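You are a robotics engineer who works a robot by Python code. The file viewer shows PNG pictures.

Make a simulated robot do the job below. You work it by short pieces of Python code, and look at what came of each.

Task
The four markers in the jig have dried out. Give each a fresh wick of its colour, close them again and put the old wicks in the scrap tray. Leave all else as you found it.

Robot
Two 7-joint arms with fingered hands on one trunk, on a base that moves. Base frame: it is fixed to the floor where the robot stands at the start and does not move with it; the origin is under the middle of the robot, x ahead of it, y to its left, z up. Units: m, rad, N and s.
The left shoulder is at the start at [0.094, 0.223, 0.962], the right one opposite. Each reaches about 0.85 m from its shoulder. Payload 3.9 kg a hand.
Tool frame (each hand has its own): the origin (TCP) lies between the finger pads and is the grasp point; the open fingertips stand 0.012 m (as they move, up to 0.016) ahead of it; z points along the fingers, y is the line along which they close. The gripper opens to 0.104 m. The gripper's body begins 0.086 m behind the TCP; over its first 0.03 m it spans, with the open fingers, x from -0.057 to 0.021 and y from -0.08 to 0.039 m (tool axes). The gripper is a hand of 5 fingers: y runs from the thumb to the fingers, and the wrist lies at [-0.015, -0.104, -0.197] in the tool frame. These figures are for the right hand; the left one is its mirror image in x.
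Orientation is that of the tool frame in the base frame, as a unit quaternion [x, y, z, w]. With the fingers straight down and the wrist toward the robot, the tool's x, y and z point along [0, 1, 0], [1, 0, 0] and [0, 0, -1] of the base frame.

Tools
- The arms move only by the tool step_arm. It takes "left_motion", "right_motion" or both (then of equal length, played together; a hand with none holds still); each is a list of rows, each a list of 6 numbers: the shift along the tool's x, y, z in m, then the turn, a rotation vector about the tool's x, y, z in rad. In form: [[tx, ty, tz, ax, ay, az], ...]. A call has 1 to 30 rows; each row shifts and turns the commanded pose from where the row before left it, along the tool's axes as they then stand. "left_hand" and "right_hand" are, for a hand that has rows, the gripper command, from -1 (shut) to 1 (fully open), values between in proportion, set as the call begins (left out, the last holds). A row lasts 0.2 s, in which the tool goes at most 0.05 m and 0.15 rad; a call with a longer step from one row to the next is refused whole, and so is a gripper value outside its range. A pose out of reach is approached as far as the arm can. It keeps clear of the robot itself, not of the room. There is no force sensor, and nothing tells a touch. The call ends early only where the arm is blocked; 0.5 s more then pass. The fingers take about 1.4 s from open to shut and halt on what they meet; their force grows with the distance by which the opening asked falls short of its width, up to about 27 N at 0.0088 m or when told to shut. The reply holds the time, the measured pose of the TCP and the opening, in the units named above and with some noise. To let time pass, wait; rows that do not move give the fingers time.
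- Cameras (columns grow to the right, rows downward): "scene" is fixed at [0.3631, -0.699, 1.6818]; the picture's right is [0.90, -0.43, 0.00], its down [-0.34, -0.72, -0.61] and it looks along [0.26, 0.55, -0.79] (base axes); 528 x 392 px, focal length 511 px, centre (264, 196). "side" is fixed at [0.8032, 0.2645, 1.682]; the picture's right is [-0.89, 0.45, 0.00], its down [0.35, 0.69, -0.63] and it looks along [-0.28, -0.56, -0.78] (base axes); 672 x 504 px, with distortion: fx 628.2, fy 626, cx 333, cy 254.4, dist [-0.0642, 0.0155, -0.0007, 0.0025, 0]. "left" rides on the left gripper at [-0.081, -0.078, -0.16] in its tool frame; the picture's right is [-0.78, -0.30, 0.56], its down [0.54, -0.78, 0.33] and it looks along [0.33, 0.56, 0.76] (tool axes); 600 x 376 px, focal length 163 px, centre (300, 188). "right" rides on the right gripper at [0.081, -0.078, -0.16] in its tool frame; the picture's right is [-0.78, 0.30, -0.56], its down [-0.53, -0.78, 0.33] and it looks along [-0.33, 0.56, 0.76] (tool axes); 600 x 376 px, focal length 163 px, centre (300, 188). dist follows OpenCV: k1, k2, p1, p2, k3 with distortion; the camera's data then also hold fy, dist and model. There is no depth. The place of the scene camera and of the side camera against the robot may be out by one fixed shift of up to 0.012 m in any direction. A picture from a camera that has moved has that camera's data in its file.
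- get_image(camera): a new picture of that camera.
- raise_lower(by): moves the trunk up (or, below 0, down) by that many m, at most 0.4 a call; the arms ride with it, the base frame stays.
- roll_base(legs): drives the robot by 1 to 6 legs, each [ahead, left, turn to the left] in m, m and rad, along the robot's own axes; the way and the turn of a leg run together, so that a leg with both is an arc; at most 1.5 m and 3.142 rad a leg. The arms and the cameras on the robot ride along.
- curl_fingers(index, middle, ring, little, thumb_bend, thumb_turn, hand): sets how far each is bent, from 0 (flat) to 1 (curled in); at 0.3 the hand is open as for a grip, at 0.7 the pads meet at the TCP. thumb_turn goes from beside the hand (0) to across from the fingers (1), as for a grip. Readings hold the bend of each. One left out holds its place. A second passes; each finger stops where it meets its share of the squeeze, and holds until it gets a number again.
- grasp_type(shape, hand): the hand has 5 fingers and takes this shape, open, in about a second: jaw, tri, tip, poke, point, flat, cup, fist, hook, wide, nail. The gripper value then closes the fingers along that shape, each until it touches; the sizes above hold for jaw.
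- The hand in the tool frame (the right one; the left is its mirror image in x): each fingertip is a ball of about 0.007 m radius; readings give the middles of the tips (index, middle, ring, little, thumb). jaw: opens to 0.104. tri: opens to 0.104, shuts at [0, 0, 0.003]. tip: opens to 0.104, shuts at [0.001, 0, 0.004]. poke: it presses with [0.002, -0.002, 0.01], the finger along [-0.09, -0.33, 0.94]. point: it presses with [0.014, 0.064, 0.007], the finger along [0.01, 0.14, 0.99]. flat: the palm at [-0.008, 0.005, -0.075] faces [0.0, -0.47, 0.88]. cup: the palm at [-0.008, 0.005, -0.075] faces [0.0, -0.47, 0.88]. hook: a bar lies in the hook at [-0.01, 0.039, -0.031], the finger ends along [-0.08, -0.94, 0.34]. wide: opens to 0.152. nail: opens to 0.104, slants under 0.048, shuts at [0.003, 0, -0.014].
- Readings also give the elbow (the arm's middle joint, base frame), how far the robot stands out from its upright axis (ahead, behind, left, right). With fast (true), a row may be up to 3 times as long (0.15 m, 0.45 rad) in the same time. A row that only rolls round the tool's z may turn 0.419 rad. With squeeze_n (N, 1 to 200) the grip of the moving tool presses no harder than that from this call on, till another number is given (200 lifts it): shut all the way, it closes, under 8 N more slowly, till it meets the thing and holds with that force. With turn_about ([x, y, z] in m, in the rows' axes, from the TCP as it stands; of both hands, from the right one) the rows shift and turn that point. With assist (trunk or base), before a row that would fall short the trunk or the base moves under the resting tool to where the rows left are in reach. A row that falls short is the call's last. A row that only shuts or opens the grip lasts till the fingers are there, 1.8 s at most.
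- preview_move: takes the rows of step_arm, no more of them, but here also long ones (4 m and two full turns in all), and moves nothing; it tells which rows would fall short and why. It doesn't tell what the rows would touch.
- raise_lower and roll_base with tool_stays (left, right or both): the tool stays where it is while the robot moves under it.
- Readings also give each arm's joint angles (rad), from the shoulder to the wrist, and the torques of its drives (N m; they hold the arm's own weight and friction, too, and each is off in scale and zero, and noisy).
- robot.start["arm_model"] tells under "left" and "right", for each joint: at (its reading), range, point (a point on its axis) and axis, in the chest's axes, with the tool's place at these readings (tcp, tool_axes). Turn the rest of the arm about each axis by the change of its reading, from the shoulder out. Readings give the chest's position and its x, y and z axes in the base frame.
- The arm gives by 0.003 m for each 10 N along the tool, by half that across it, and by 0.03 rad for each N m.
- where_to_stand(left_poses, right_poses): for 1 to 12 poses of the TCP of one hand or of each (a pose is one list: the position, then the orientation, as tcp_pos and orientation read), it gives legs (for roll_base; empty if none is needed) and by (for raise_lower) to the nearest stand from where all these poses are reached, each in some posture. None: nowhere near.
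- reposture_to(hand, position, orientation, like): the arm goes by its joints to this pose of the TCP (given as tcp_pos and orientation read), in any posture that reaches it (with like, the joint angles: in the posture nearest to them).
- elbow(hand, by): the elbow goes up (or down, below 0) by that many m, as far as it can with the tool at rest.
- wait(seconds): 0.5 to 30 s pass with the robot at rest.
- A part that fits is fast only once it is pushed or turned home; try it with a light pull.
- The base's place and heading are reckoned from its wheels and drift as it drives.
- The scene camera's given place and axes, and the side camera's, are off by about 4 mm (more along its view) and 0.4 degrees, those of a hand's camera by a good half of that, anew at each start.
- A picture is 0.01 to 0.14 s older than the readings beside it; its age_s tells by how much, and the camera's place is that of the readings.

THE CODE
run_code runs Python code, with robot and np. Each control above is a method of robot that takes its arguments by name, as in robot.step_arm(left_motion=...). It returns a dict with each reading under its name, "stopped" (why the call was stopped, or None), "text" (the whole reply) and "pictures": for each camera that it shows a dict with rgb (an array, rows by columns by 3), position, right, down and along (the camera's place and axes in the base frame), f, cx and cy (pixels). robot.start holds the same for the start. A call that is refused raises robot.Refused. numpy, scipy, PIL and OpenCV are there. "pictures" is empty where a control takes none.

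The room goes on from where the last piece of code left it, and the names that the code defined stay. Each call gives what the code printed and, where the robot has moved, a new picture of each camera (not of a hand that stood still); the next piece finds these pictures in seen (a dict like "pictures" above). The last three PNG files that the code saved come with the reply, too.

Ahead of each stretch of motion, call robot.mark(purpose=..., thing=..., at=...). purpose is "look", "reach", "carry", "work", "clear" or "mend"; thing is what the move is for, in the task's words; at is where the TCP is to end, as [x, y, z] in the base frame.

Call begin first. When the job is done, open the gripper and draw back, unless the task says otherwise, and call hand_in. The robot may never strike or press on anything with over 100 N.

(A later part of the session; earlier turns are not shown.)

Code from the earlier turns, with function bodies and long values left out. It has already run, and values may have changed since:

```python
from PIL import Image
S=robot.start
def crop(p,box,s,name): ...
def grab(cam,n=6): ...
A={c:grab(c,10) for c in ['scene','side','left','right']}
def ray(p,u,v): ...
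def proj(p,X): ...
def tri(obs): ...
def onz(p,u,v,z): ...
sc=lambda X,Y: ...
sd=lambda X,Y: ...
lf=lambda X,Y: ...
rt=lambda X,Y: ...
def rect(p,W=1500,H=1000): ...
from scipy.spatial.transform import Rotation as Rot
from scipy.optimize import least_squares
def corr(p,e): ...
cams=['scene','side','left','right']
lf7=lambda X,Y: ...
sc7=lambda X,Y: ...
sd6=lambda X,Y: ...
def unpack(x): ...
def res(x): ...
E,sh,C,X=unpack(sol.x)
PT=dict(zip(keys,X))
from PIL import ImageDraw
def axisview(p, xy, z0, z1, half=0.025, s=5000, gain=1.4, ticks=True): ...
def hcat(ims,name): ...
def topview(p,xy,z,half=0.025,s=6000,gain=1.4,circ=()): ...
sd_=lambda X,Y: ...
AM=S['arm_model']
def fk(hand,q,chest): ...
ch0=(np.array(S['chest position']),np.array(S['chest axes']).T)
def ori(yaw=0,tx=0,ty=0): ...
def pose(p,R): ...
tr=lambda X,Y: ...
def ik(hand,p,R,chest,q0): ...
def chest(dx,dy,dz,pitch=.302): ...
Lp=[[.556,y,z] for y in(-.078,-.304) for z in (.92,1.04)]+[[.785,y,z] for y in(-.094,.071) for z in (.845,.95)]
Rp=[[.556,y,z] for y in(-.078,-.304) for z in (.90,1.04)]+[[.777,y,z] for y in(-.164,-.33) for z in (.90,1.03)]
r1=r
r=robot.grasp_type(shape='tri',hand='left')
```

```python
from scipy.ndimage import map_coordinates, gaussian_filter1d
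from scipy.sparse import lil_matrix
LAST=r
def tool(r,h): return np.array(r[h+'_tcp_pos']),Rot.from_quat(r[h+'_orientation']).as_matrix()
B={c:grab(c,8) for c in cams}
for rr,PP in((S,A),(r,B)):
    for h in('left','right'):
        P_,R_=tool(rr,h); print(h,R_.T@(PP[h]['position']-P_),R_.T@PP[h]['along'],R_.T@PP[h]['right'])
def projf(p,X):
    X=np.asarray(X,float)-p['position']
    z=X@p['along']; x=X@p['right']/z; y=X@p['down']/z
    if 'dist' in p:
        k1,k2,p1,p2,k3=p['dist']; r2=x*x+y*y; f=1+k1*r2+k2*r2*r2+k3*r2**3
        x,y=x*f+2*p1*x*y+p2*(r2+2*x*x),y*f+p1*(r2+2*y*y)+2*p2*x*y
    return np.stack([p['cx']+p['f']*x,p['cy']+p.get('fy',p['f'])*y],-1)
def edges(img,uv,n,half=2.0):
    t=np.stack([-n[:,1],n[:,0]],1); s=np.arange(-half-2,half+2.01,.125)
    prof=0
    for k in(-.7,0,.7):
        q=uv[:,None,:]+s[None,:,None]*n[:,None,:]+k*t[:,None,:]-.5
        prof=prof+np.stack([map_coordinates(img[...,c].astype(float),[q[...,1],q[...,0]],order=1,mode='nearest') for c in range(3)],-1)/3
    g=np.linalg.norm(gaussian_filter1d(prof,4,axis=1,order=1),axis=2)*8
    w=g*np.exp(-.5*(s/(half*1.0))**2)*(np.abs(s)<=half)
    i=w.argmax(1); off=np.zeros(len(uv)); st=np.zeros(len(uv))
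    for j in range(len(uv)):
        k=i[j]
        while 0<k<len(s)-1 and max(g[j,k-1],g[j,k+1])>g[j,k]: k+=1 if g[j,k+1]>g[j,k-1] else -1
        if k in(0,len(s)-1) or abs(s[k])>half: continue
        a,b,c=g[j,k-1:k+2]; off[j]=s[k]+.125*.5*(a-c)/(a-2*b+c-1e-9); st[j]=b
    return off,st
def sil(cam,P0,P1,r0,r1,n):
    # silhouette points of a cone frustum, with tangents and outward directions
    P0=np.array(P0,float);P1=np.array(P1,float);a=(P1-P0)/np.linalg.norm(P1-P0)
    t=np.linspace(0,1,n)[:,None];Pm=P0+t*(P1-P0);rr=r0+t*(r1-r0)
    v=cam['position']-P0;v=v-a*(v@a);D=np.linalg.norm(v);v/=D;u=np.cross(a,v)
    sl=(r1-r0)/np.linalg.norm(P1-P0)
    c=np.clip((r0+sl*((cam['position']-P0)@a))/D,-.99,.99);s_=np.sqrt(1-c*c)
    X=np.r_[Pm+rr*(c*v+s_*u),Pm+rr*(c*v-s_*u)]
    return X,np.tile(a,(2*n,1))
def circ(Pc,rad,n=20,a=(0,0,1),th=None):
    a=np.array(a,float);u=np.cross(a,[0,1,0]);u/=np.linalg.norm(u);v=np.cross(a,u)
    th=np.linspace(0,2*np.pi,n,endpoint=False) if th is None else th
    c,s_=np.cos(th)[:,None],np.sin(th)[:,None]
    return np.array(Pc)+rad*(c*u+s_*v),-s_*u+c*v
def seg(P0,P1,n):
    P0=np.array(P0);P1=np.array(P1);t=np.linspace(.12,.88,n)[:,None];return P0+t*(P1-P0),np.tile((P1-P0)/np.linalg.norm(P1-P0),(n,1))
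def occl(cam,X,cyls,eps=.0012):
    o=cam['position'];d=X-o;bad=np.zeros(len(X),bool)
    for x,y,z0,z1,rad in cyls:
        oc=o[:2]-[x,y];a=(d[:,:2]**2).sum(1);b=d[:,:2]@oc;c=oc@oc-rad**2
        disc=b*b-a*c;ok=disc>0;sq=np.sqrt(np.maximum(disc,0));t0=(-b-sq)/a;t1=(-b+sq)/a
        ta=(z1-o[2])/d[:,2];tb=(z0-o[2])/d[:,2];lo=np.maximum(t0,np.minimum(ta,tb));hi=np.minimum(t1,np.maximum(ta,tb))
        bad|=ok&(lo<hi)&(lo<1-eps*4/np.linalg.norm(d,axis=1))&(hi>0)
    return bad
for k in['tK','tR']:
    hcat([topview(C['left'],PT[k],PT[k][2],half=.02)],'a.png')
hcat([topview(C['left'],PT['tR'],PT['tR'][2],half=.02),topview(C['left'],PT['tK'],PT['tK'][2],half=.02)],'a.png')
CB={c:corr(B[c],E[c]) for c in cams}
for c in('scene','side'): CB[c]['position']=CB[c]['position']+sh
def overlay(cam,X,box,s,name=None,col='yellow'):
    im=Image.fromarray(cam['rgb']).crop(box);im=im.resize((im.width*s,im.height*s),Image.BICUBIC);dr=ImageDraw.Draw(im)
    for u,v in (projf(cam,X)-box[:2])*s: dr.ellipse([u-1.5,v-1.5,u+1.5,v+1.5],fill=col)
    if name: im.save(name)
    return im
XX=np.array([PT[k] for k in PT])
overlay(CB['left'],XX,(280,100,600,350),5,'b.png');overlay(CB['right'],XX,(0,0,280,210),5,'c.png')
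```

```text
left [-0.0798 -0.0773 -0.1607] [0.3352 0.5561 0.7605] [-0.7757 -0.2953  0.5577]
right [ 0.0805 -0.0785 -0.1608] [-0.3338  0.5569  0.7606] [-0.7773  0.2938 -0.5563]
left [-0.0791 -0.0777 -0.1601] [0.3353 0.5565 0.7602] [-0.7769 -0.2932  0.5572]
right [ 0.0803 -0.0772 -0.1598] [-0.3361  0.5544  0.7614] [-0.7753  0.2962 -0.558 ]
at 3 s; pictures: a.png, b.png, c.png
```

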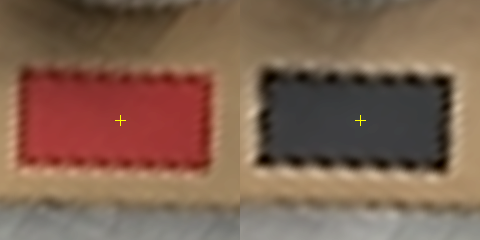

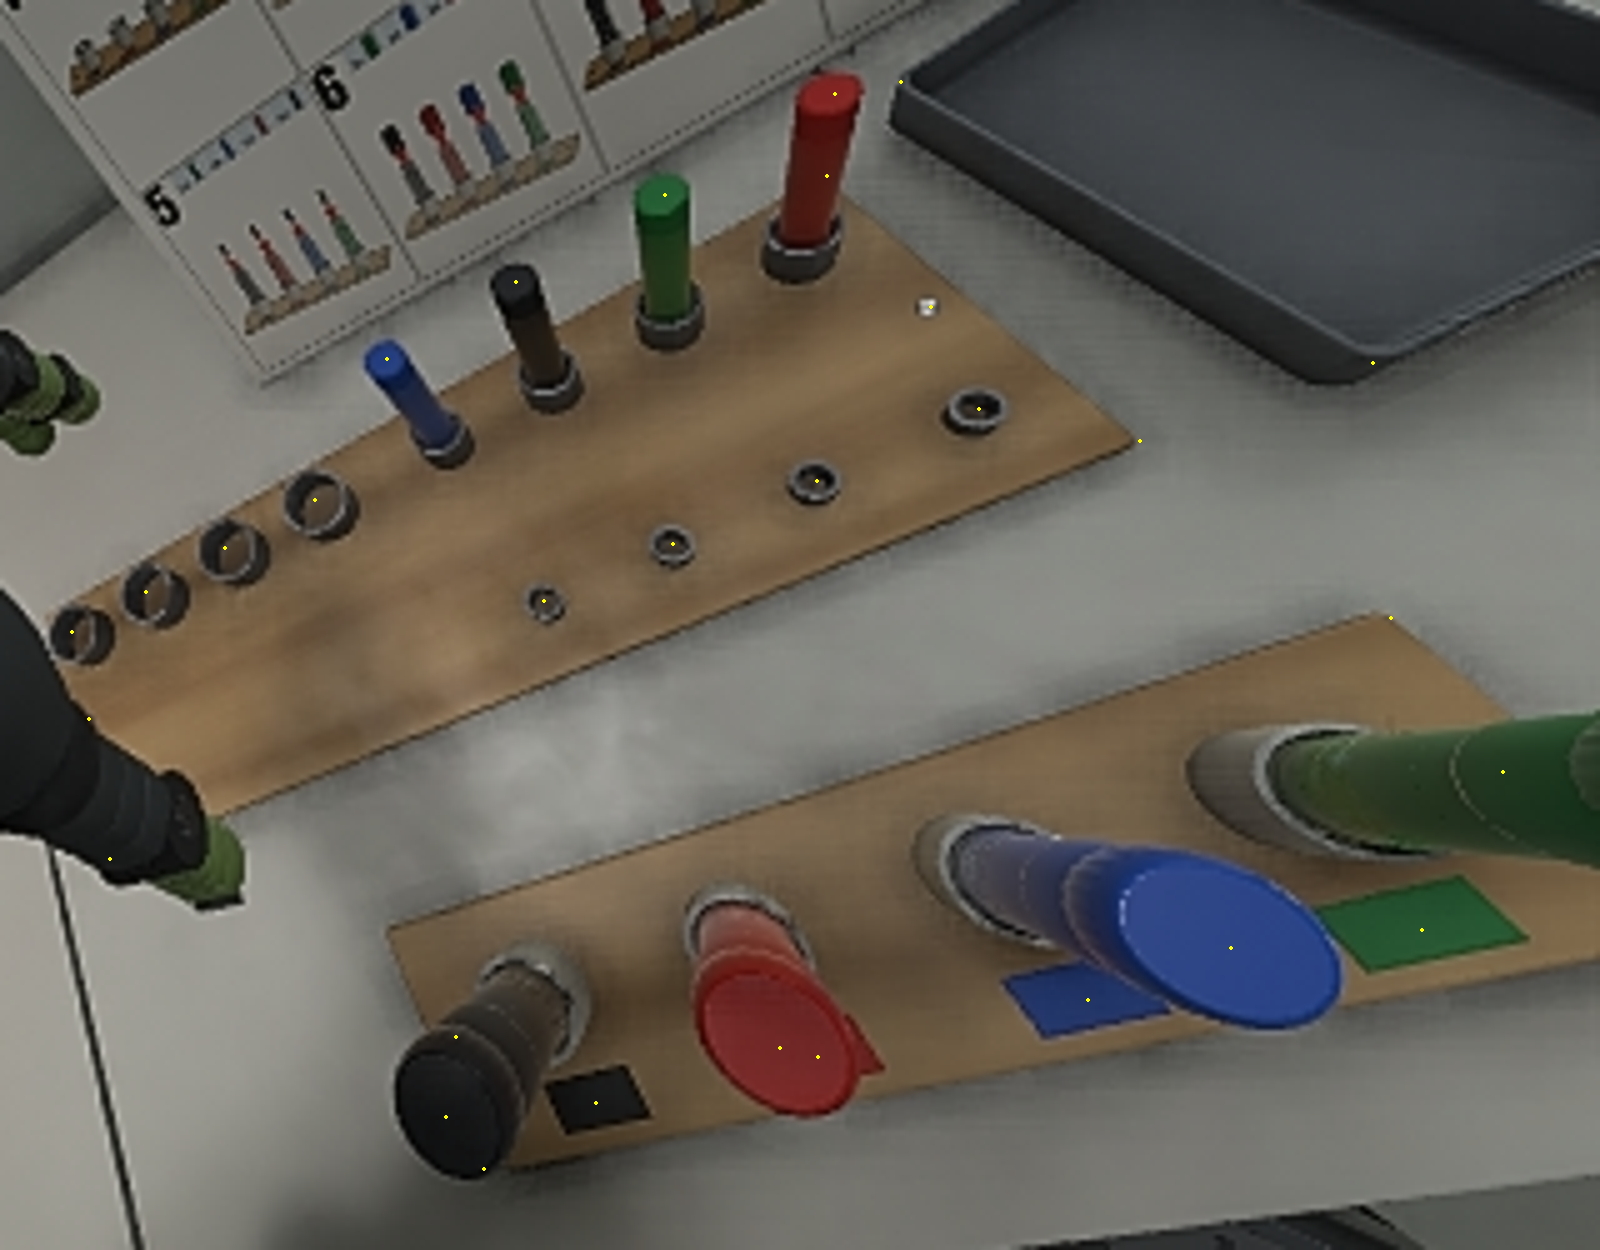

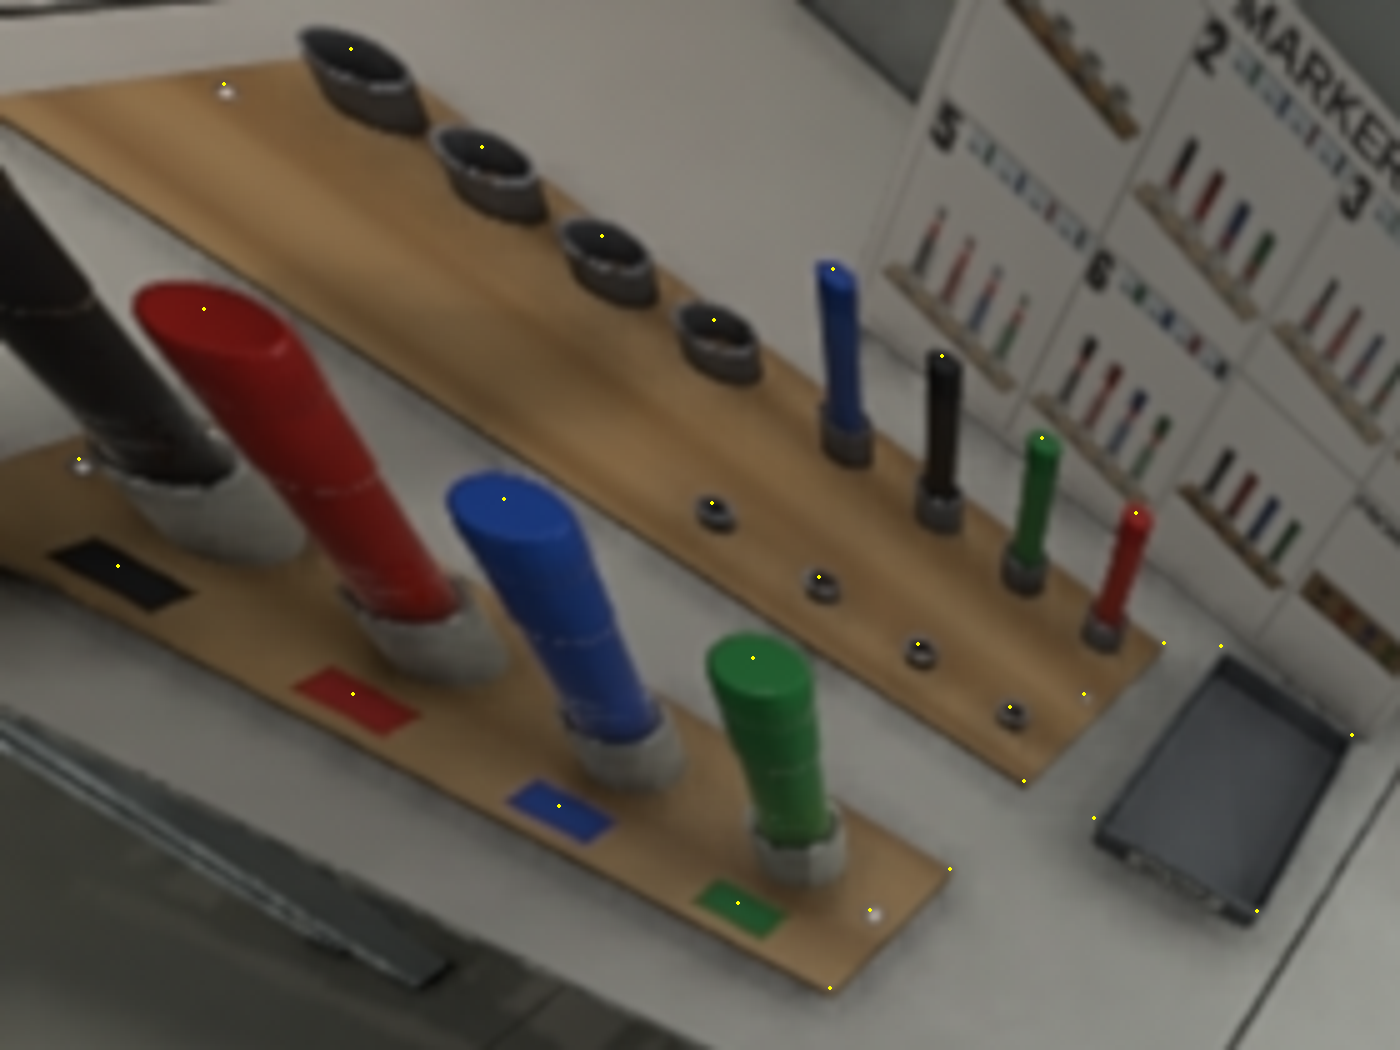

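```python
for h in('left','right'): print(A[h]['position'],B[h]['position'],A[h]['along'],B[h]['along'])
COL='KRBG'
W0={}
for c in COL:
    W0['mx'+c],W0['my'+c]=PT['cap'+c][:2]; W0['tx'+c],W0['ty'+c]=PT['t'+c][:2]; W0['wx'+c],W0['wy'+c]=PT['w'+c][:2]
for i in range(4):
    W0['Lx%d'%i],W0['Ly%d'%i]=PT['L%d'%i][:2]; W0['sx%d'%i],W0['sy%d'%i]=PT['s%d'%i][:2]
W0.update(capz=.969,capr=.0137,barr=.0125,tz=.8074,tyaw=-.035,tw=.016,th=.008,wz=.915,wr=.0083,Lz=.825,Lr=.018,sz=.813,sr=.008,slr=.017,wsr=.013)
def prims(W,cam,caps=COL,wicks=COL):
    out=[]
    for c in COL:
        x,y=W['mx'+c],W['my'+c]
        if c in caps:
            out.append(('cap'+c,)+sil(cam,[x,y,.925],[x,y,.963],W['capr'],W['capr'],6))
            v=cam['position'][:2]-[x,y]; a0=np.arctan2(v[1],v[0])+np.pi
            th=a0+np.linspace(-1.1,1.1,8); X=np.stack([x+(W['capr']-.0006)*np.cos(th),y+(W['capr']-.0006)*np.sin(th),np.full(8,W['capz']-.0005)],1)
            out.append(('captop'+c,X,np.stack([-np.sin(th),np.cos(th),0*th],1)))
        out.append(('bar'+c,)+sil(cam,[x,y,.872],[x,y,.905],W['barr'],W['barr'],6))
        ca,sa=np.cos(W['tyaw']),np.sin(W['tyaw']);ex=np.array([ca,sa,0])*W['th'];ey=np.array([-sa,ca,0])*W['tw'];o=np.array([W['tx'+c],W['ty'+c],W['tz']])
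        q=[o+ex+ey,o+ex-ey,o-ex-ey,o-ex+ey]
        for i in range(4): out.append(('tab'+c,)+seg(q[i],q[(i+1)%4],5 if i%2==0 else 3))
        if c in wicks:
            x,y=W['wx'+c],W['wy'+c]
            out.append(('wick'+c,)+sil(cam,[x,y,.85],[x,y,.91],W['wr'],W['wr'],7))
            v=cam['position'][:2]-[x,y]; a0=np.arctan2(v[1],v[0])+np.pi
            th=a0+np.linspace(-.7,.7,4); X=np.stack([x+W['wr']*np.cos(th),y+W['wr']*np.sin(th),np.full(4,W['wz'])],1)
            out.append(('wtop'+c,X,np.stack([-np.sin(th),np.cos(th),0*th],1)))
    for i in range(4):
        x,y=W['Lx%d'%i],W['Ly%d'%i]
        out.append(('L%d'%i,)+sil(cam,[x,y,.805],[x,y,.818],W['Lr'],W['Lr'],3))
    return out
def flat(pr): return np.concatenate([[n]*len(X) for n,X,T in pr]),np.concatenate([X for n,X,T in pr]),np.concatenate([T for n,X,T in pr])
def cyls(W,caps=COL,wicks=COL):
    o=[]
    for c in COL:
        o+=[(W['mx'+c],W['my'+c],.8,.845,.0172),(W['mx'+c],W['my'+c],.8,.917,.0125)]
        o.append((W['mx'+c],W['my'+c],.917,.968,.0134) if c in caps else (W['mx'+c],W['my'+c],.917,.955,.009))
        if c in wicks:o.append((W['wx'+c],W['wy'+c],.8,.914,.008))
    return o
def robot_occ(cam,X,r,own=None):
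    # capsules round hands and arms
    bad=np.zeros(len(X),bool);o=cam['position'];d=X-o;L=np.linalg.norm(d,axis=1);d=d/L[:,None]
    ch=(np.array(r['chest position']),np.array(r['chest axes']).T)
    for h in('left','right'):
        P_,R_=tool(r,h);m=1 if h=='right' else -1;T=lambda p:P_+R_@(np.array(p)*[m,1,1])
        _,_,pts=fk(h,r[h+'_joint angles'],ch);ft=[P_+R_@np.array(p) for p in r[h+'_fingertips']]
        cap=[(pts[1],pts[3],.07),(pts[3],pts[5],.06),(pts[5],T([-.015,-.05,-.125]),.045),(T([-.015,-.05,-.125]),T([-.015,0.005,-.075]),.042),(T([0,-.04,-.07]),ft[4],.014)]
        cap+=[(T([x,.025,-.06]),f,.014) for x,f in zip((.008,-.011,-.028,-.043),ft[:4])]
        if h!=own: cap.append((T([-.015,-.08,-.17]),T([.081,-.078,-.16]),.025))
        for a,b,rad in cap:
            for t in np.linspace(0,1,10):
                q=a+t*(b-a)-o;s_=np.clip(d@q,0,L);bad|=np.linalg.norm(q-s_[:,None]*d,axis=1)<rad
    return bad
def measure(cam,X,T,half,bad):
    uv=projf(cam,X);t=projf(cam,X+T*1e-4)-uv;t/=np.linalg.norm(t,axis=1)[:,None];n=np.stack([t[:,1],-t[:,0]],1)
    H,Wd=cam['rgb'].shape[:2]
    ok=~bad&((X-cam['position'])@cam['along']>.03)&(uv[:,0]>4)&(uv[:,0]<Wd-4)&(uv[:,1]>4)&(uv[:,1]<H-4)
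    off=np.zeros(len(X));st=np.zeros(len(X))
    if ok.any(): off[ok],st[ok]=edges(cam['rgb'],uv[ok],n[ok],half)
    ok&=st>10
    return ok,uv+off[:,None]*n,n
VIEWS=[dict(p=A[c],c=c,r=S,pre=True,caps=COL,wicks=COL) for c in cams]+[dict(p=B[c],c=c,r=LAST,pre=False,caps=COL,wicks=COL) for c in cams]
G=dict(W0)
for c in cams:
    for i in range(6): G['E%s%d'%(c,i)]=E[c][i]
for i in range(3): G['sh%d'%i]=sh[i]; G['od%d'%i]=0.
def camof(G,V):
    c=V['c'];q=corr(V['p'],np.array([G['E%s%d'%(c,i)] for i in range(6)]))
    if c in('scene','side'): q['position']=q['position']+[G['sh0'],G['sh1'],G['sh2']]
    else:
        if V.get('pre'):
            Rz=Rot.from_euler('z',G['od2']).as_matrix();q['position']=Rz@q['position']+[G['od0'],G['od1'],0]
            for k in('right','down','along'):q[k]=Rz@q[k]
        if 'id' in V: q=corr(q,np.array([G['v%d_%d'%(V['id'],i)] for i in range(6)]))
    return q
def sigma(k):
    if k[0]=='E':
        return [.003,.003,.005,.005,.005,.005][int(k[-1])]*(1 if 'scene' in k or 'side' in k else .6)
    if k[:2]=='sh': return .006
    if k[:2]=='od': return .003
    if k[0]=='v': return .0004 if int(k[-1])<3 else .001
    return None
def addid(V):
    if V['c'] in('left','right') and 'id' not in V:
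        V['id']=len([k for k in G if k[0]=='v'])//6
        for i in range(6):G['v%d_%d'%(V['id'],i)]=0.
for V in VIEWS:addid(V)
def BA(halves=(2.5,1.5,1.2),extra=None):
    ks=list(G);sg=np.array([sigma(k) or .01 for k in ks]);mu=np.array([0 if sigma(k) else W0[k] for k in ks])
    for half in halves:
        for V in VIEWS:
            cam=camof(G,V);nm,X,T=flat(prims(G,cam,V['caps'],V['wicks']))
            V['m']=measure(cam,X,T,half,occl(cam,X,cyls(G,V['caps'],V['wicks']))|robot_occ(cam,X,V['r'],V['c']))
        def rv(g,V):
            cam=camof(g,V);nm,X,T=flat(prims(g,cam,V['caps'],V['wicks']));ok,uv,n=V['m']
            return ((projf(cam,X[ok])-uv[ok])*n[ok]).sum(1)
        for it in range(2):
            x=np.array([G[k] for k in ks]);H=np.diag(1/sg**2);b=(x-mu)/sg**2
            for V in VIEWS:
                r0=rv(G,V);idx=[i for i,k in enumerate(ks) if not(k[0]=='E' and V['c'] not in k) and not(k[0]=='v' and not k.startswith('v%s_'%V.get('id')))]
                J=np.zeros((len(r0),len(ks)))
                for i in idx:
                    g=dict(G);g[ks[i]]+=1e-5;J[:,i]=(rv(g,V)-r0)/1e-5
                w=1/(1+(r0/(half/4))**2)/.5**2
                H+=J.T@(J*w[:,None]);b+=J.T@(w*r0);V['res']=r0
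            if extra:
                r0=extra(G);J=np.zeros((len(r0),len(ks)))
                for i in range(len(ks)):
                    g=dict(G);g[ks[i]]+=1e-5;J[:,i]=(extra(g)-r0)/1e-5
                H+=J.T@J;b+=J.T@r0
            x=x-np.linalg.solve(H,b);G.update(zip(ks,x))
    print([(V['c'],len(V['res']),round(float(np.median(np.abs(V['res']))),2)) for V in VIEWS])
    return dict(zip(ks,np.sqrt(np.diag(np.linalg.inv(H)))))
import time;t0=time.time()
SD=BA();print(time.time()-t0)
print({k:(round(float(G[k]),4),round(float(SD[k]),4)) for k in G if k[0]!='v'})
```

```text
[ 0.5232 -0.0096  1.2269] [ 0.6045 -0.169   1.2264] [ 0.5535  0.336  -0.7621] [ 0.5518  0.3387 -0.7621]
[ 0.3147 -0.3022  1.2954] [ 0.3963 -0.4634  1.295 ] [ 0.5569 -0.3338 -0.7606] [ 0.5553 -0.3324 -0.7623]
[('scene', 237, 0.11), ('side', 186, 0.16), ('left', 181, 0.11), ('right', 260, 0.2), ('scene', 245, 0.11), ('side', 125, 0.18), ('left', 203, 0.17), ('right', 256, 0.15)]
11.338834762573242
{'mxK': (0.5592, 0.0014), 'myK': (-0.0789, 0.0014), 'txK': (0.5232, 0.0014), 'tyK': (-0.0777, 0.0015), 'wxK': (0.7773, 0.0017), 'wyK': (-0.2194, 0.0013), 'mxR': (0.5566, 0.0013), 'myR': (-0.1541, 0.0013), 'txR': (0.5206, 0.0014), 'tyR': (-0.1529, 0.0013), 'wxR': (0.7737, 0.0017), 'wyR': (-0.3296, 0.0013), 'mxB': (0.5543, 0.0013), 'myB': (-0.2293, 0.0012), 'txB': (0.5181, 0.0014), 'tyB': (-0.2281, 0.0013), 'wxB': (0.7793, 0.0017), 'wyB': (-0.1643, 0.0014), 'mxG': (0.5517, 0.0013), 'myG': (-0.3046, 0.0012), 'txG': (0.5155, 0.0014), 'tyG': (-0.3034, 0.0013), 'wxG': (0.7754, 0.0017), 'wyG': (-0.2746, 0.0013), 'Lx0': (0.7871, 0.0019), 'Ly0': (0.0713, 0.0021), 'sx0': (0.6899, 0.01), 'sy0': (-0.1607, 0.01), 'Lx1': (0.7853, 0.0019), 'Ly1': (0.0165, 0.0019), 'sx1': (0.6881, 0.01), 'sy1': (-0.2159, 0.01), 'Lx2':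 (0.7825, 0.0017), 'Ly2': (-0.0395, 0.0017), 'sx2': (0.6862, 0.01), 'sy2': (-0.2709, 0.01), 'Lx3': (0.7811, 0.0017), 'Ly3': (-0.0943, 0.0015), 'sx3': (0.6845, 0.01), 'sy3': (-0.3259, 0.01), 'capz': (0.9691, 0.002), 'capr': (0.0138, 0.0001), 'barr': (0.0122, 0.0001), 'tz': (0.8078, 0.0025), 'tyaw': (-0.0352, 0.0058), 'tw': (0.0161, 0.0001), 'th': (0.0079, 0.0001), 'wz': (0.9164, 0.0022), 'wr': (0.008, 0.0001), 'Lz': (0.825, 0.01), 'Lr': (0.0173, 0.0001), 'sz': (0.813, 0.01), 'sr': (0.008, 0.01), 'slr': (0.017, 0.01), 'wsr': (0.013, 0.01), 'Escene0': (0.0002, 0.0023), 'Escene1': (0.0017, 0.0025), 'Escene2': (0.0015, 0.0032), 'Escene3': (0.0027, 0.0018), 'Escene4': (-0.0066, 0.0014), 'Escene5': (-0.0008, 0.0017), 'Eside0': (0.0013, 0.0023), 'Eside1': (0.0017, 0.0026), 'Eside2': (-0.0031, 0.0033), 'Eside3': (-0.0003, 0.0019), 'Eside4': (0.0025, 0.0017), 'Eside5': (-0.0024, 0.0016), 'Eleft0': (0.001, 0.0013), 'Eleft1': (-0.0005, 0.0012), 'Eleft2': (0.0004, 0.0017), 'Eleft3': (-0.0039, 0.0015), 'Eleft4': (-0.0001, 0.0016), 'Eleft5': (0.0046, 0.0016), 'Eright0': (0.0001, 0.0013), 'Eright1': (-0.0008, 0.0014), 'Eright2': (-0.0026, 0.0017), 'Eright3': (0.0, 0.0018), 'Eright4': (0.0018, 0.0014), 'Eright5': (0.0004, 0.0017), 'sh0': (-0.0018, 0.0025), 'od0': (0.0002, 0.0007), 'sh1': (0.0055, 0.0026), 'od1': (-0.0014, 0.001), 'sh2': (-0.0065, 0.0031), 'od2': (0.0009, 0.0011)}
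at 3 s; pictures: none, as the robot has not moved
```

```python
from scipy.spatial.transform import Slerp
CMD={}
for h in('left','right'):
    a,b=tool(r1,h),tool(LAST,h)
    CMD[h]=[(a[0]+b[0])/2,Rot.from_matrix([a[1],b[1]]).mean().as_matrix()]
LOG=[]
def path(h,wps,v=.045,v0=.012,v1=.008,blend=.03,w=.13,acc=.012):
    # wps: list of (pos, R or None); returns poses, one per row, with rounded corners and eased ends
    P=[CMD[h][0]]+[np.array(p,float) for p,_ in wps];Rs=[CMD[h][1]]
    for _,R in wps: Rs.append(Rs[-1] if R is None else R)
    n=len(P)-1;pts=[];par=[]
    Ls=[max(np.linalg.norm(P[i+1]-P[i]),1e-9) for i in range(n)]
    bl=[0]+[min(blend,Ls[i-1]*.5,Ls[i]*.5) for i in range(1,n)]+[0]
    for i in range(n):
        a,b=bl[i]/Ls[i],1-bl[i+1]/Ls[i]
        for t in np.linspace(a,b,60): pts.append(P[i]+t*(P[i+1]-P[i]));par.append(i+t)
        if i<n-1:
            c=bl[i+1]/Ls[i+1];q0=pts[-1];q2=P[i+1]+c*(P[i+2]-P[i+1])
            for t in np.linspace(0,1,30)[1:-1]: pts.append((1-t)**2*q0+2*t*(1-t)*P[i+1]+t*t*q2);par.append(i+b+t*(1-b+c))
    pts=np.array(pts);par=np.clip(np.array(par),0,n);sl=Slerp(np.arange(n+1),Rot.from_matrix(Rs));RR=sl(par)
    ds=np.maximum(np.linalg.norm(np.diff(pts,axis=0),axis=1),(RR[:-1].inv()*RR[1:]).magnitude()*v/w)+1e-12
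    s=np.r_[0,np.cumsum(ds)];sm=(s[1:]+s[:-1])/2
    vel=np.minimum(v,np.minimum(np.sqrt(v0**2+2*acc*sm),np.sqrt(v1**2+2*acc*(s[-1]-sm))))
    T=np.r_[0,np.cumsum(ds/vel)];N=max(1,int(np.ceil(T[-1]-1e-6)));tt=np.linspace(0,T[-1],N+1)[1:]
    pp=np.stack([np.interp(tt,T,pts[:,k]) for k in range(3)],1);rr=sl(np.interp(tt,T,par)).as_matrix()
    return list(zip(pp,rr))
def rows(h,poses):
    p,R=CMD[h];o=[]
    for q,Q in poses:
        o.append([float(x) for x in np.r_[R.T@(q-p),Rot.from_matrix(R.T@Q).as_rotvec()]]);p,R=q,Q
    return o
def show(r,h):
    P_,R_=tool(r,h)
    print(h,'t',r['t'],'tcp',P_,'err mm',np.round((P_-CMD[h][0])*1e3,1),'rot mrad',np.round(Rot.from_matrix(R_@CMD[h][1].T).as_rotvec()*1e3),'w',r[h+'_width'],'stopped',r['stopped'])
def go(left=None,right=None,lh=None,rh=None,sq=None,quiet=False):
    global LAST
    pl={'left':left,'right':right};hs=[h for h in pl if pl[h] is not None];N=max(len(pl[h]) for h in hs);kw={}
    for h in hs:
        pl[h]=list(pl[h])+[pl[h][-1]]*(N-len(pl[h]));kw[h+'_motion']=rows(h,pl[h])
    if lh is not None:kw['left_hand']=float(lh)
    if rh is not None:kw['right_hand']=float(rh)
    if sq is not None:kw['squeeze_n']=sq
    r=robot.step_arm(**kw);LAST=r
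    for h in hs: CMD[h]=[pl[h][-1][0].copy(),pl[h][-1][1].copy()]
    LOG.append((dict((h,(CMD[h][0].copy(),CMD[h][1].copy())) for h in CMD),{k:v for k,v in r.items() if k!='pictures'}))
    if not quiet:
        for h in hs:show(r,h)
    if r['stopped']: print(r['text']); raise RuntimeError('stopped: %s'%r['stopped'])
    return r
def hold(h,n=1): return [(CMD[h][0].copy(),CMD[h][1].copy())]*n
def pv(h,poses): print(robot.preview_move(**{h+'_motion':rows(h,poses)})['text'])
op=lambda w:2*w/.102-1
MK=lambda c:np.array([G['mx'+c],G['my'+c]])
at=lambda xy,z:np.array([xy[0],xy[1],z])
RL=ori(-20)
pl=path('left',[(at(MK('K'),1.035),RL),(at(MK('K'),.992),RL)])
print(len(pl));pv('left',pl)
robot.mark(purpose="reach",thing="cap of the black marker",at=at(MK('K'),.957).tolist())
r=go(left=pl,lh=op(.05));print(r['text'])
```

```text
7
every row is in reach
left fingertips at the last pose, as now bent (base frame): [[0.61, -0.105, 0.99], [0.617, -0.09, 0.989], [0.559, -0.052, 1.043], [0.562, -0.041, 1.048], [0.503, -0.058, 0.991]]
left t 5.8 tcp [ 0.5586 -0.0781  0.9931] err mm [-0.6  0.8  1.1] rot mrad [-1.  4. -2.] w 0.0513 stopped None
t: 5.8
left_tcp_pos: [0.5586, -0.0781, 0.9931]
left_orientation: [0.82, 0.573, -0.002, -0.001]
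left_width: 0.0513
left_shape: tri
left_bend: [0.5, 0.5, 0.95, 0.96, 0.5, 1.0]
left_fingertips: [[-0.0077, 0.0324, 0.0041], [0.0079, 0.0327, 0.0042], [0.0243, -0.0071, -0.055], [0.0355, -0.0083, -0.0622], [0.0001, -0.0343, 0.0024]]
left_joint angles: [2.122, 0.6, -1.051, 1.972, 1.466, -1.761, 0.995]
left_joint torques: [9.61, -0.44, 7.02, -1.66, -0.64, 0.41, 0.05]
left_elbow: [0.4448, 0.2345, 1.0394]
right_tcp_pos: [0.4737, -0.5429, 1.135]
right_orientation: [0.706, 0.708, 0.001, -0.001]
right_width: 0.1036
right_shape: jaw
right_bend: [0.3, 0.3, 0.3, 0.3, 0.3, 0.97]
right_fingertips: [[0.006, 0.058, 0.0025], [-0.0109, 0.0592, 0.0045], [-0.0275, 0.0583, -0.0002], [-0.0428, 0.0568, -0.019], [-0.0005, -0.0595, 0.0021]]
right_joint angles: [2.848, 1.18, -1.414, 1.663, -1.389, 2.016, -2.608]
right_joint torques: [7.32, -12.63, 3.46, -0.65, -0.53, -0.68, -0.02]
right_elbow: [0.2509, -0.6806, 1.0821]
left joints allow a turn about the tool's z of: [2.618, -2.443]
trunk travel left (down, up): [-0.1, 0.291]
robot x, y, heading: [0.0819, -0.1612, 0.006]
stands out: [0.547, 0.446, 0.468, 0.586]
chest position: [0.1383, -0.1618, 0.9721]
chest axes: [[0.9543, 0.0031, -0.2988], [-0.0029, 1.0, 0.0011], [0.2988, -0.0002, 0.9543]]
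at 6 s; pictures: scene, left, side
```

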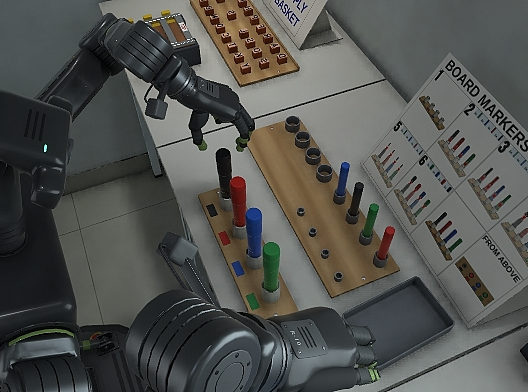

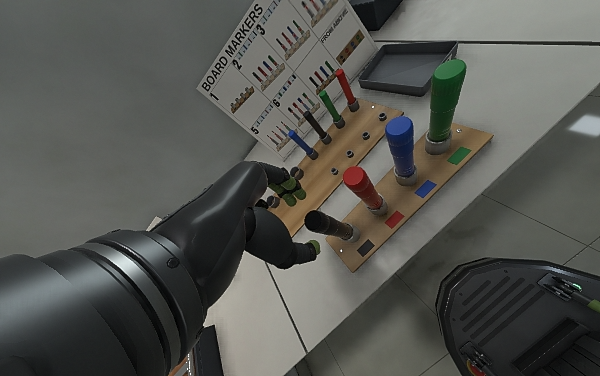

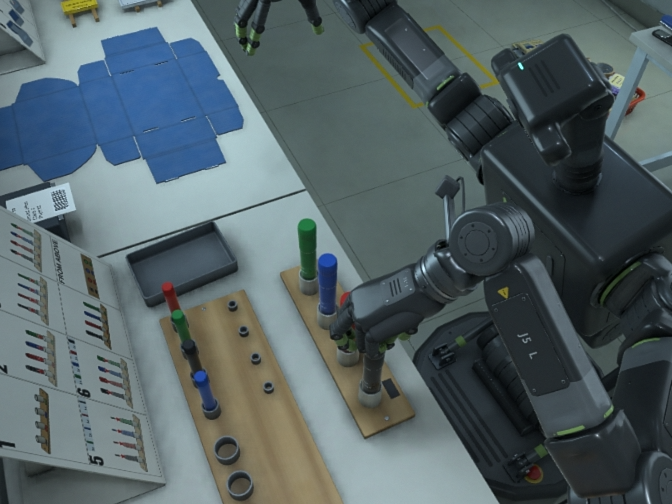

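```python
def snap(cs=cams,n=4): return {c:grab(c,n) for c in cs}
def cam(p,c): return camof(G,dict(p=p,c=c))
def tips(r,h):
    P_,R_=tool(r,h);return np.array([P_+R_@np.array(p) for p in r[h+'_fingertips']])
def addview(p,c,caps,wicks):
    V=dict(p=p,c=c,r=LAST,pre=False,caps=caps,wicks=wicks);addid(V);VIEWS.append(V)
def around(cm,X0,half,s,pts=None,gain=1.3,balls=None):
    u,v=projf(cm,np.array(X0));box=(int(u-half),int(v-half),int(u-half)+2*half,int(v-half)+2*half)
    im=Image.fromarray(np.clip(cm['rgb']*float(gain),0,255).astype(np.uint8)).crop(box);im=im.resize((im.width*s,im.height*s),Image.BICUBIC);dr=ImageDraw.Draw(im)
    if pts is not None:
        for a,b in (projf(cm,np.array(pts))-box[:2])*s: dr.ellipse([a-1.2,b-1.2,a+1.2,b+1.2],fill='yellow')
    if balls is not None:
        for X in balls:
            a,b=(projf(cm,X)-box[:2])*s;rr=.007*cm['f']/((X-cm['position'])@cm['along'])*s;dr.ellipse([a-rr,b-rr,a+rr,b+rr],outline='cyan')
    return im
D=snap()
addview(D['left'],'left',COL,COL)
SD=BA((2,1.2))
print([ (c,MK(c)) for c in COL],G['capz'],SD['mxK'])
tp=tips(LAST,'left')[[0,1,4]]
hcat([around(cam(D[c],c),CMD['left'][0],hf,s,circ(at(MK('K'),G['capz']),.0135)[0],balls=tp) for c,hf,s in(('scene',45,6),('left',54,5),('side',54,5))],'a.png')
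```

```text
[('scene', 247, 0.11), ('side', 198, 0.17), ('left', 188, 0.11), ('right', 282, 0.19), ('scene', 255, 0.11), ('side', 137, 0.18), ('left', 204, 0.14), ('right', 257, 0.15), ('left', 229, 0.09)]
[('K', array([ 0.5592, -0.0783])), ('R', array([ 0.5566, -0.1535])), ('B', array([ 0.5543, -0.2289])), ('G', array([ 0.5517, -0.3043]))] 0.9686867557031569 0.0010882053959975209
at 6 s; pictures: a.png
```

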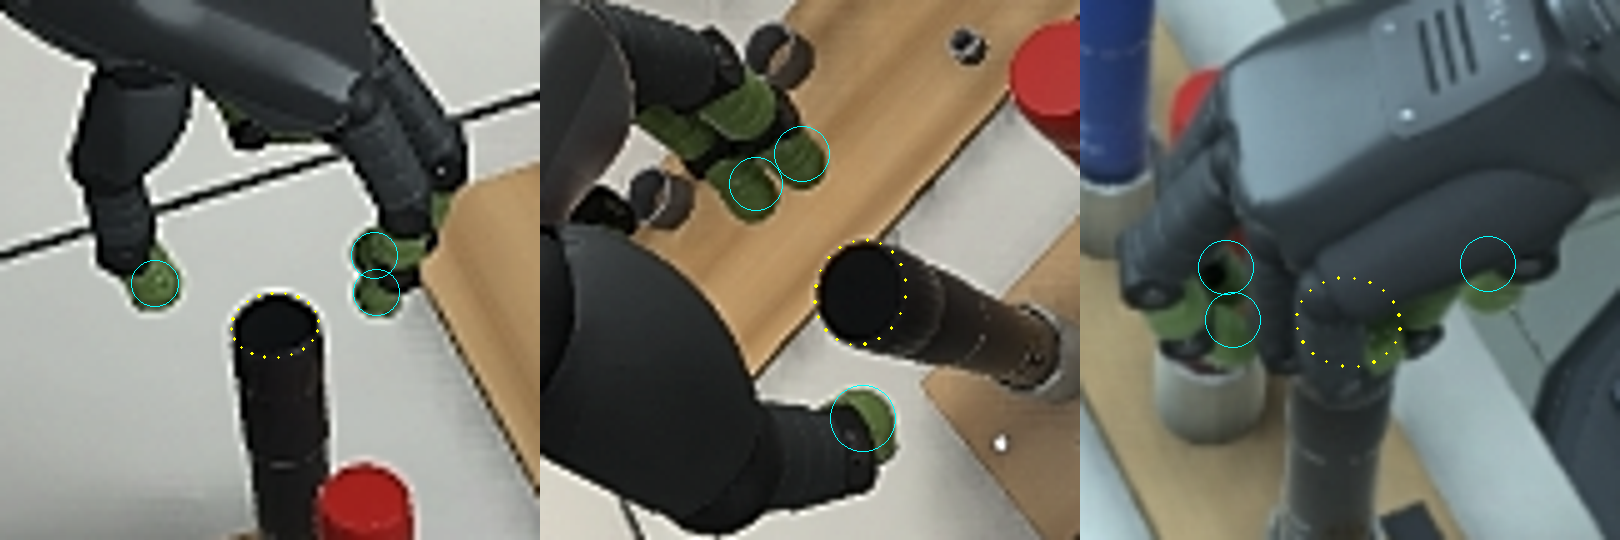

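```python
ZCAP=.958
r=go(left=path('left',[(at(MK('K'),ZCAP),RL)],v=.02))
r=go(left=hold('left'),lh=-1)
print(r['left_fingertips'],r['left_bend'],r['left_joint torques'])
rg=r
robot.mark(purpose="work",thing="cap of the black marker",at=at(MK('K'),ZCAP+.014).tolist())
r=go(left=path('left',[(at(MK('K'),ZCAP+.014),RL)],v=.004,v0=.003,v1=.004))
print(r['left_fingertips'],r['left_joint torques'])
D=snap()
hcat([axisview(cam(D[c],c),MK('K'),.8,1.0,half=.035) for c in cams],'a.png')
```

```text
left t 6.8 tcp [ 0.5577 -0.0771  0.9597] err mm [-1.5  1.2  1.7] rot mrad [-1.  2. -2.] w 0.0513 stopped None
left t 8.6 tcp [ 0.559  -0.0772  0.9589] err mm [-0.2  1.1  0.9] rot mrad [-1.  2. -2.] w 0.0197 stopped None
[[-0.0085, 0.0169, 0.0045], [0.0082, 0.012, 0.0037], [0.0243, -0.0071, -0.055], [0.0355, -0.0083, -0.0622], [0.0006, -0.0216, 0.0028]] [0.62, 0.66, 0.95, 0.96, 0.6, 1.0] [9.14, -0.81, 6.78, -1.55, -0.51, 0.38, 0.11]
left t 10.2 tcp [ 0.5585 -0.0767  0.974 ] err mm [-0.7  1.6  2. ] rot mrad [-1.  2.  1.] w 0.0116 stopped None
[[-0.0089, 0.0167, 0.005], [0.0094, 0.0065, 0.0027], [0.0248, -0.005, -0.0648], [0.0379, -0.0067, -0.0715], [0.0006, -0.0161, 0.0034]] [9.0, -0.45, 7.54, -2.07, -0.57, 0.44, 0.21]
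at 11 s; pictures: scene, left, side, a.png
```

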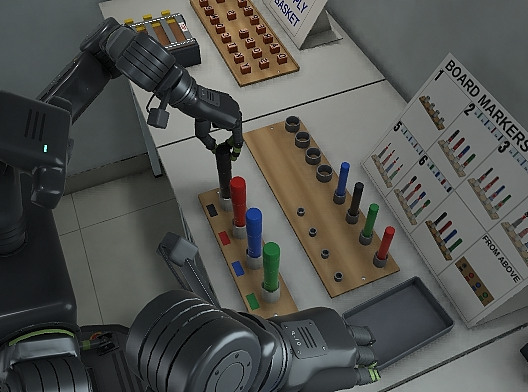

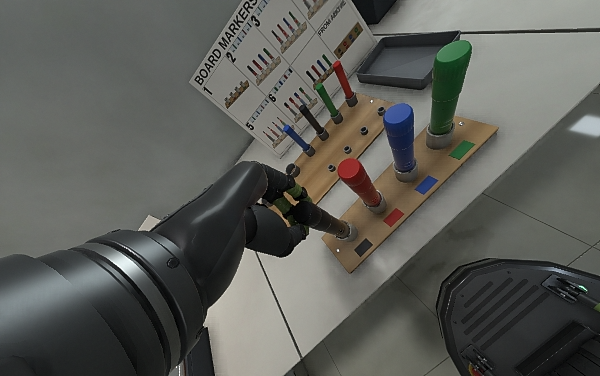

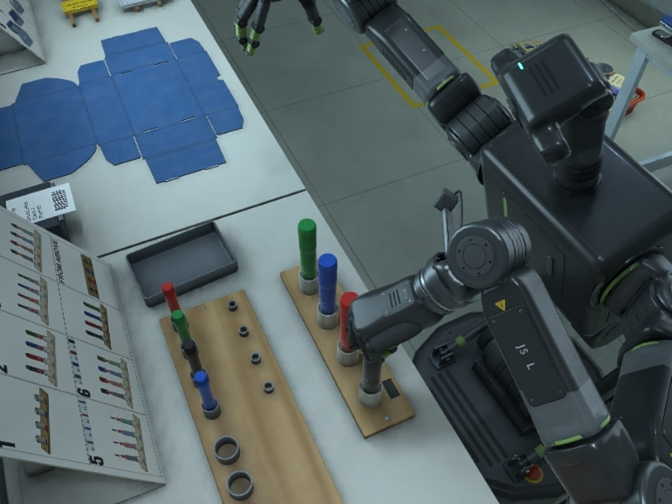

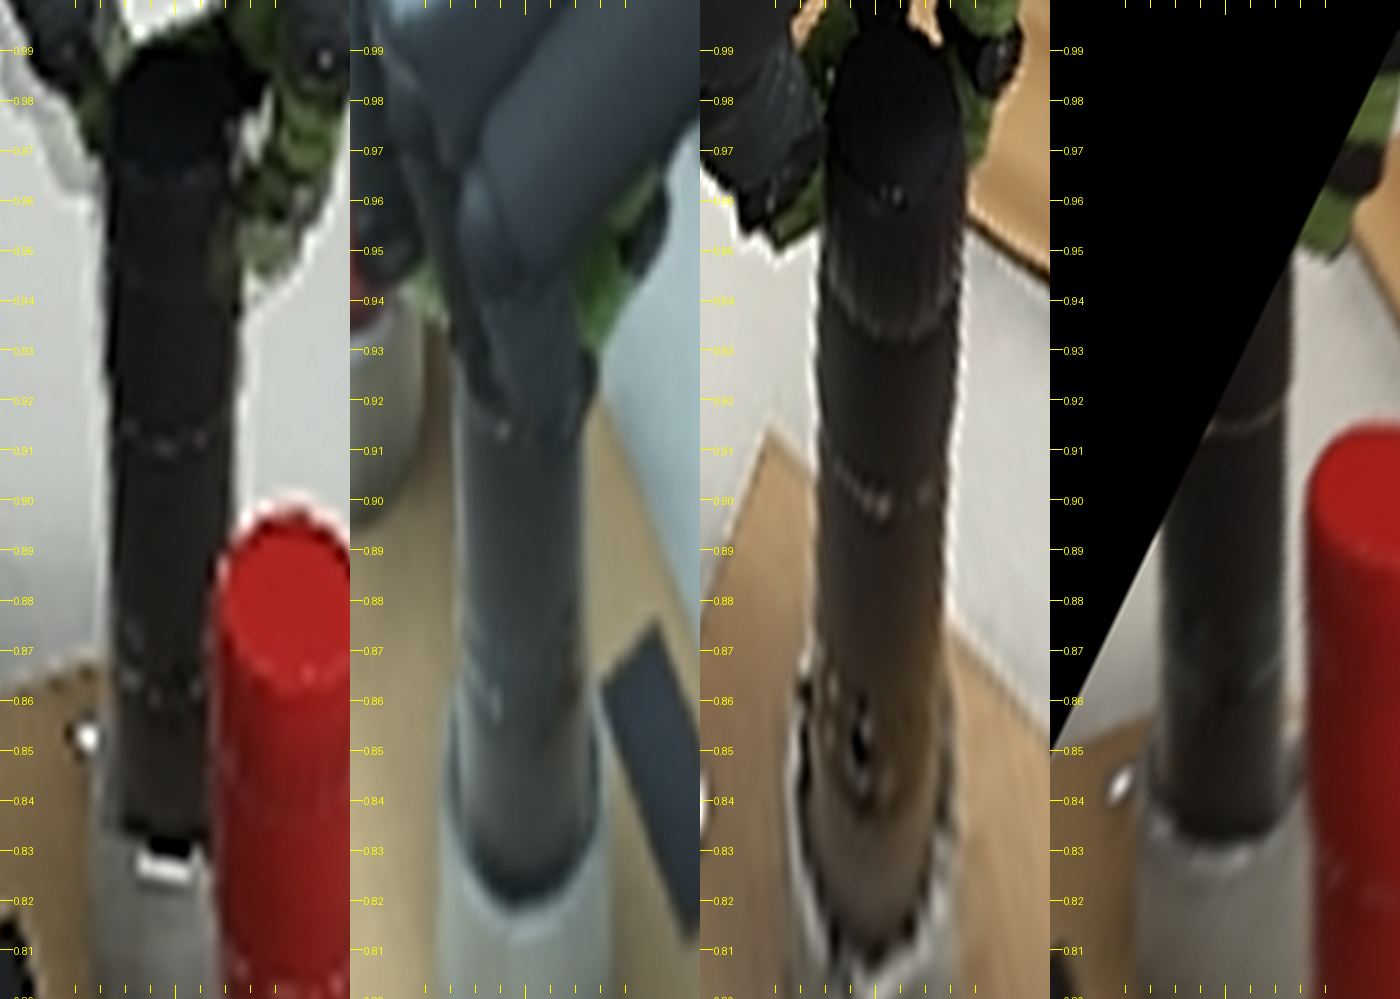

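```python
hcat([axisview(cam(P_[c],c),MK('K'),.8,1.0,half=.025,gain=2) for c in ('scene','side','right') for P_ in (B,D)],'a.png')
tp=tips(LAST,'left')[[0,1,4]]
hcat([around(cam(D[c],c),CMD['left'][0],hf,s,circ(at(MK('K'),G['capz']+.014),.0135)[0],balls=tp,gain=2) for c,hf,s in(('scene',30,9),('left',30,9),('side',30,9))],'b.png')
```

```text
at 11 s; pictures: a.png, b.png
```

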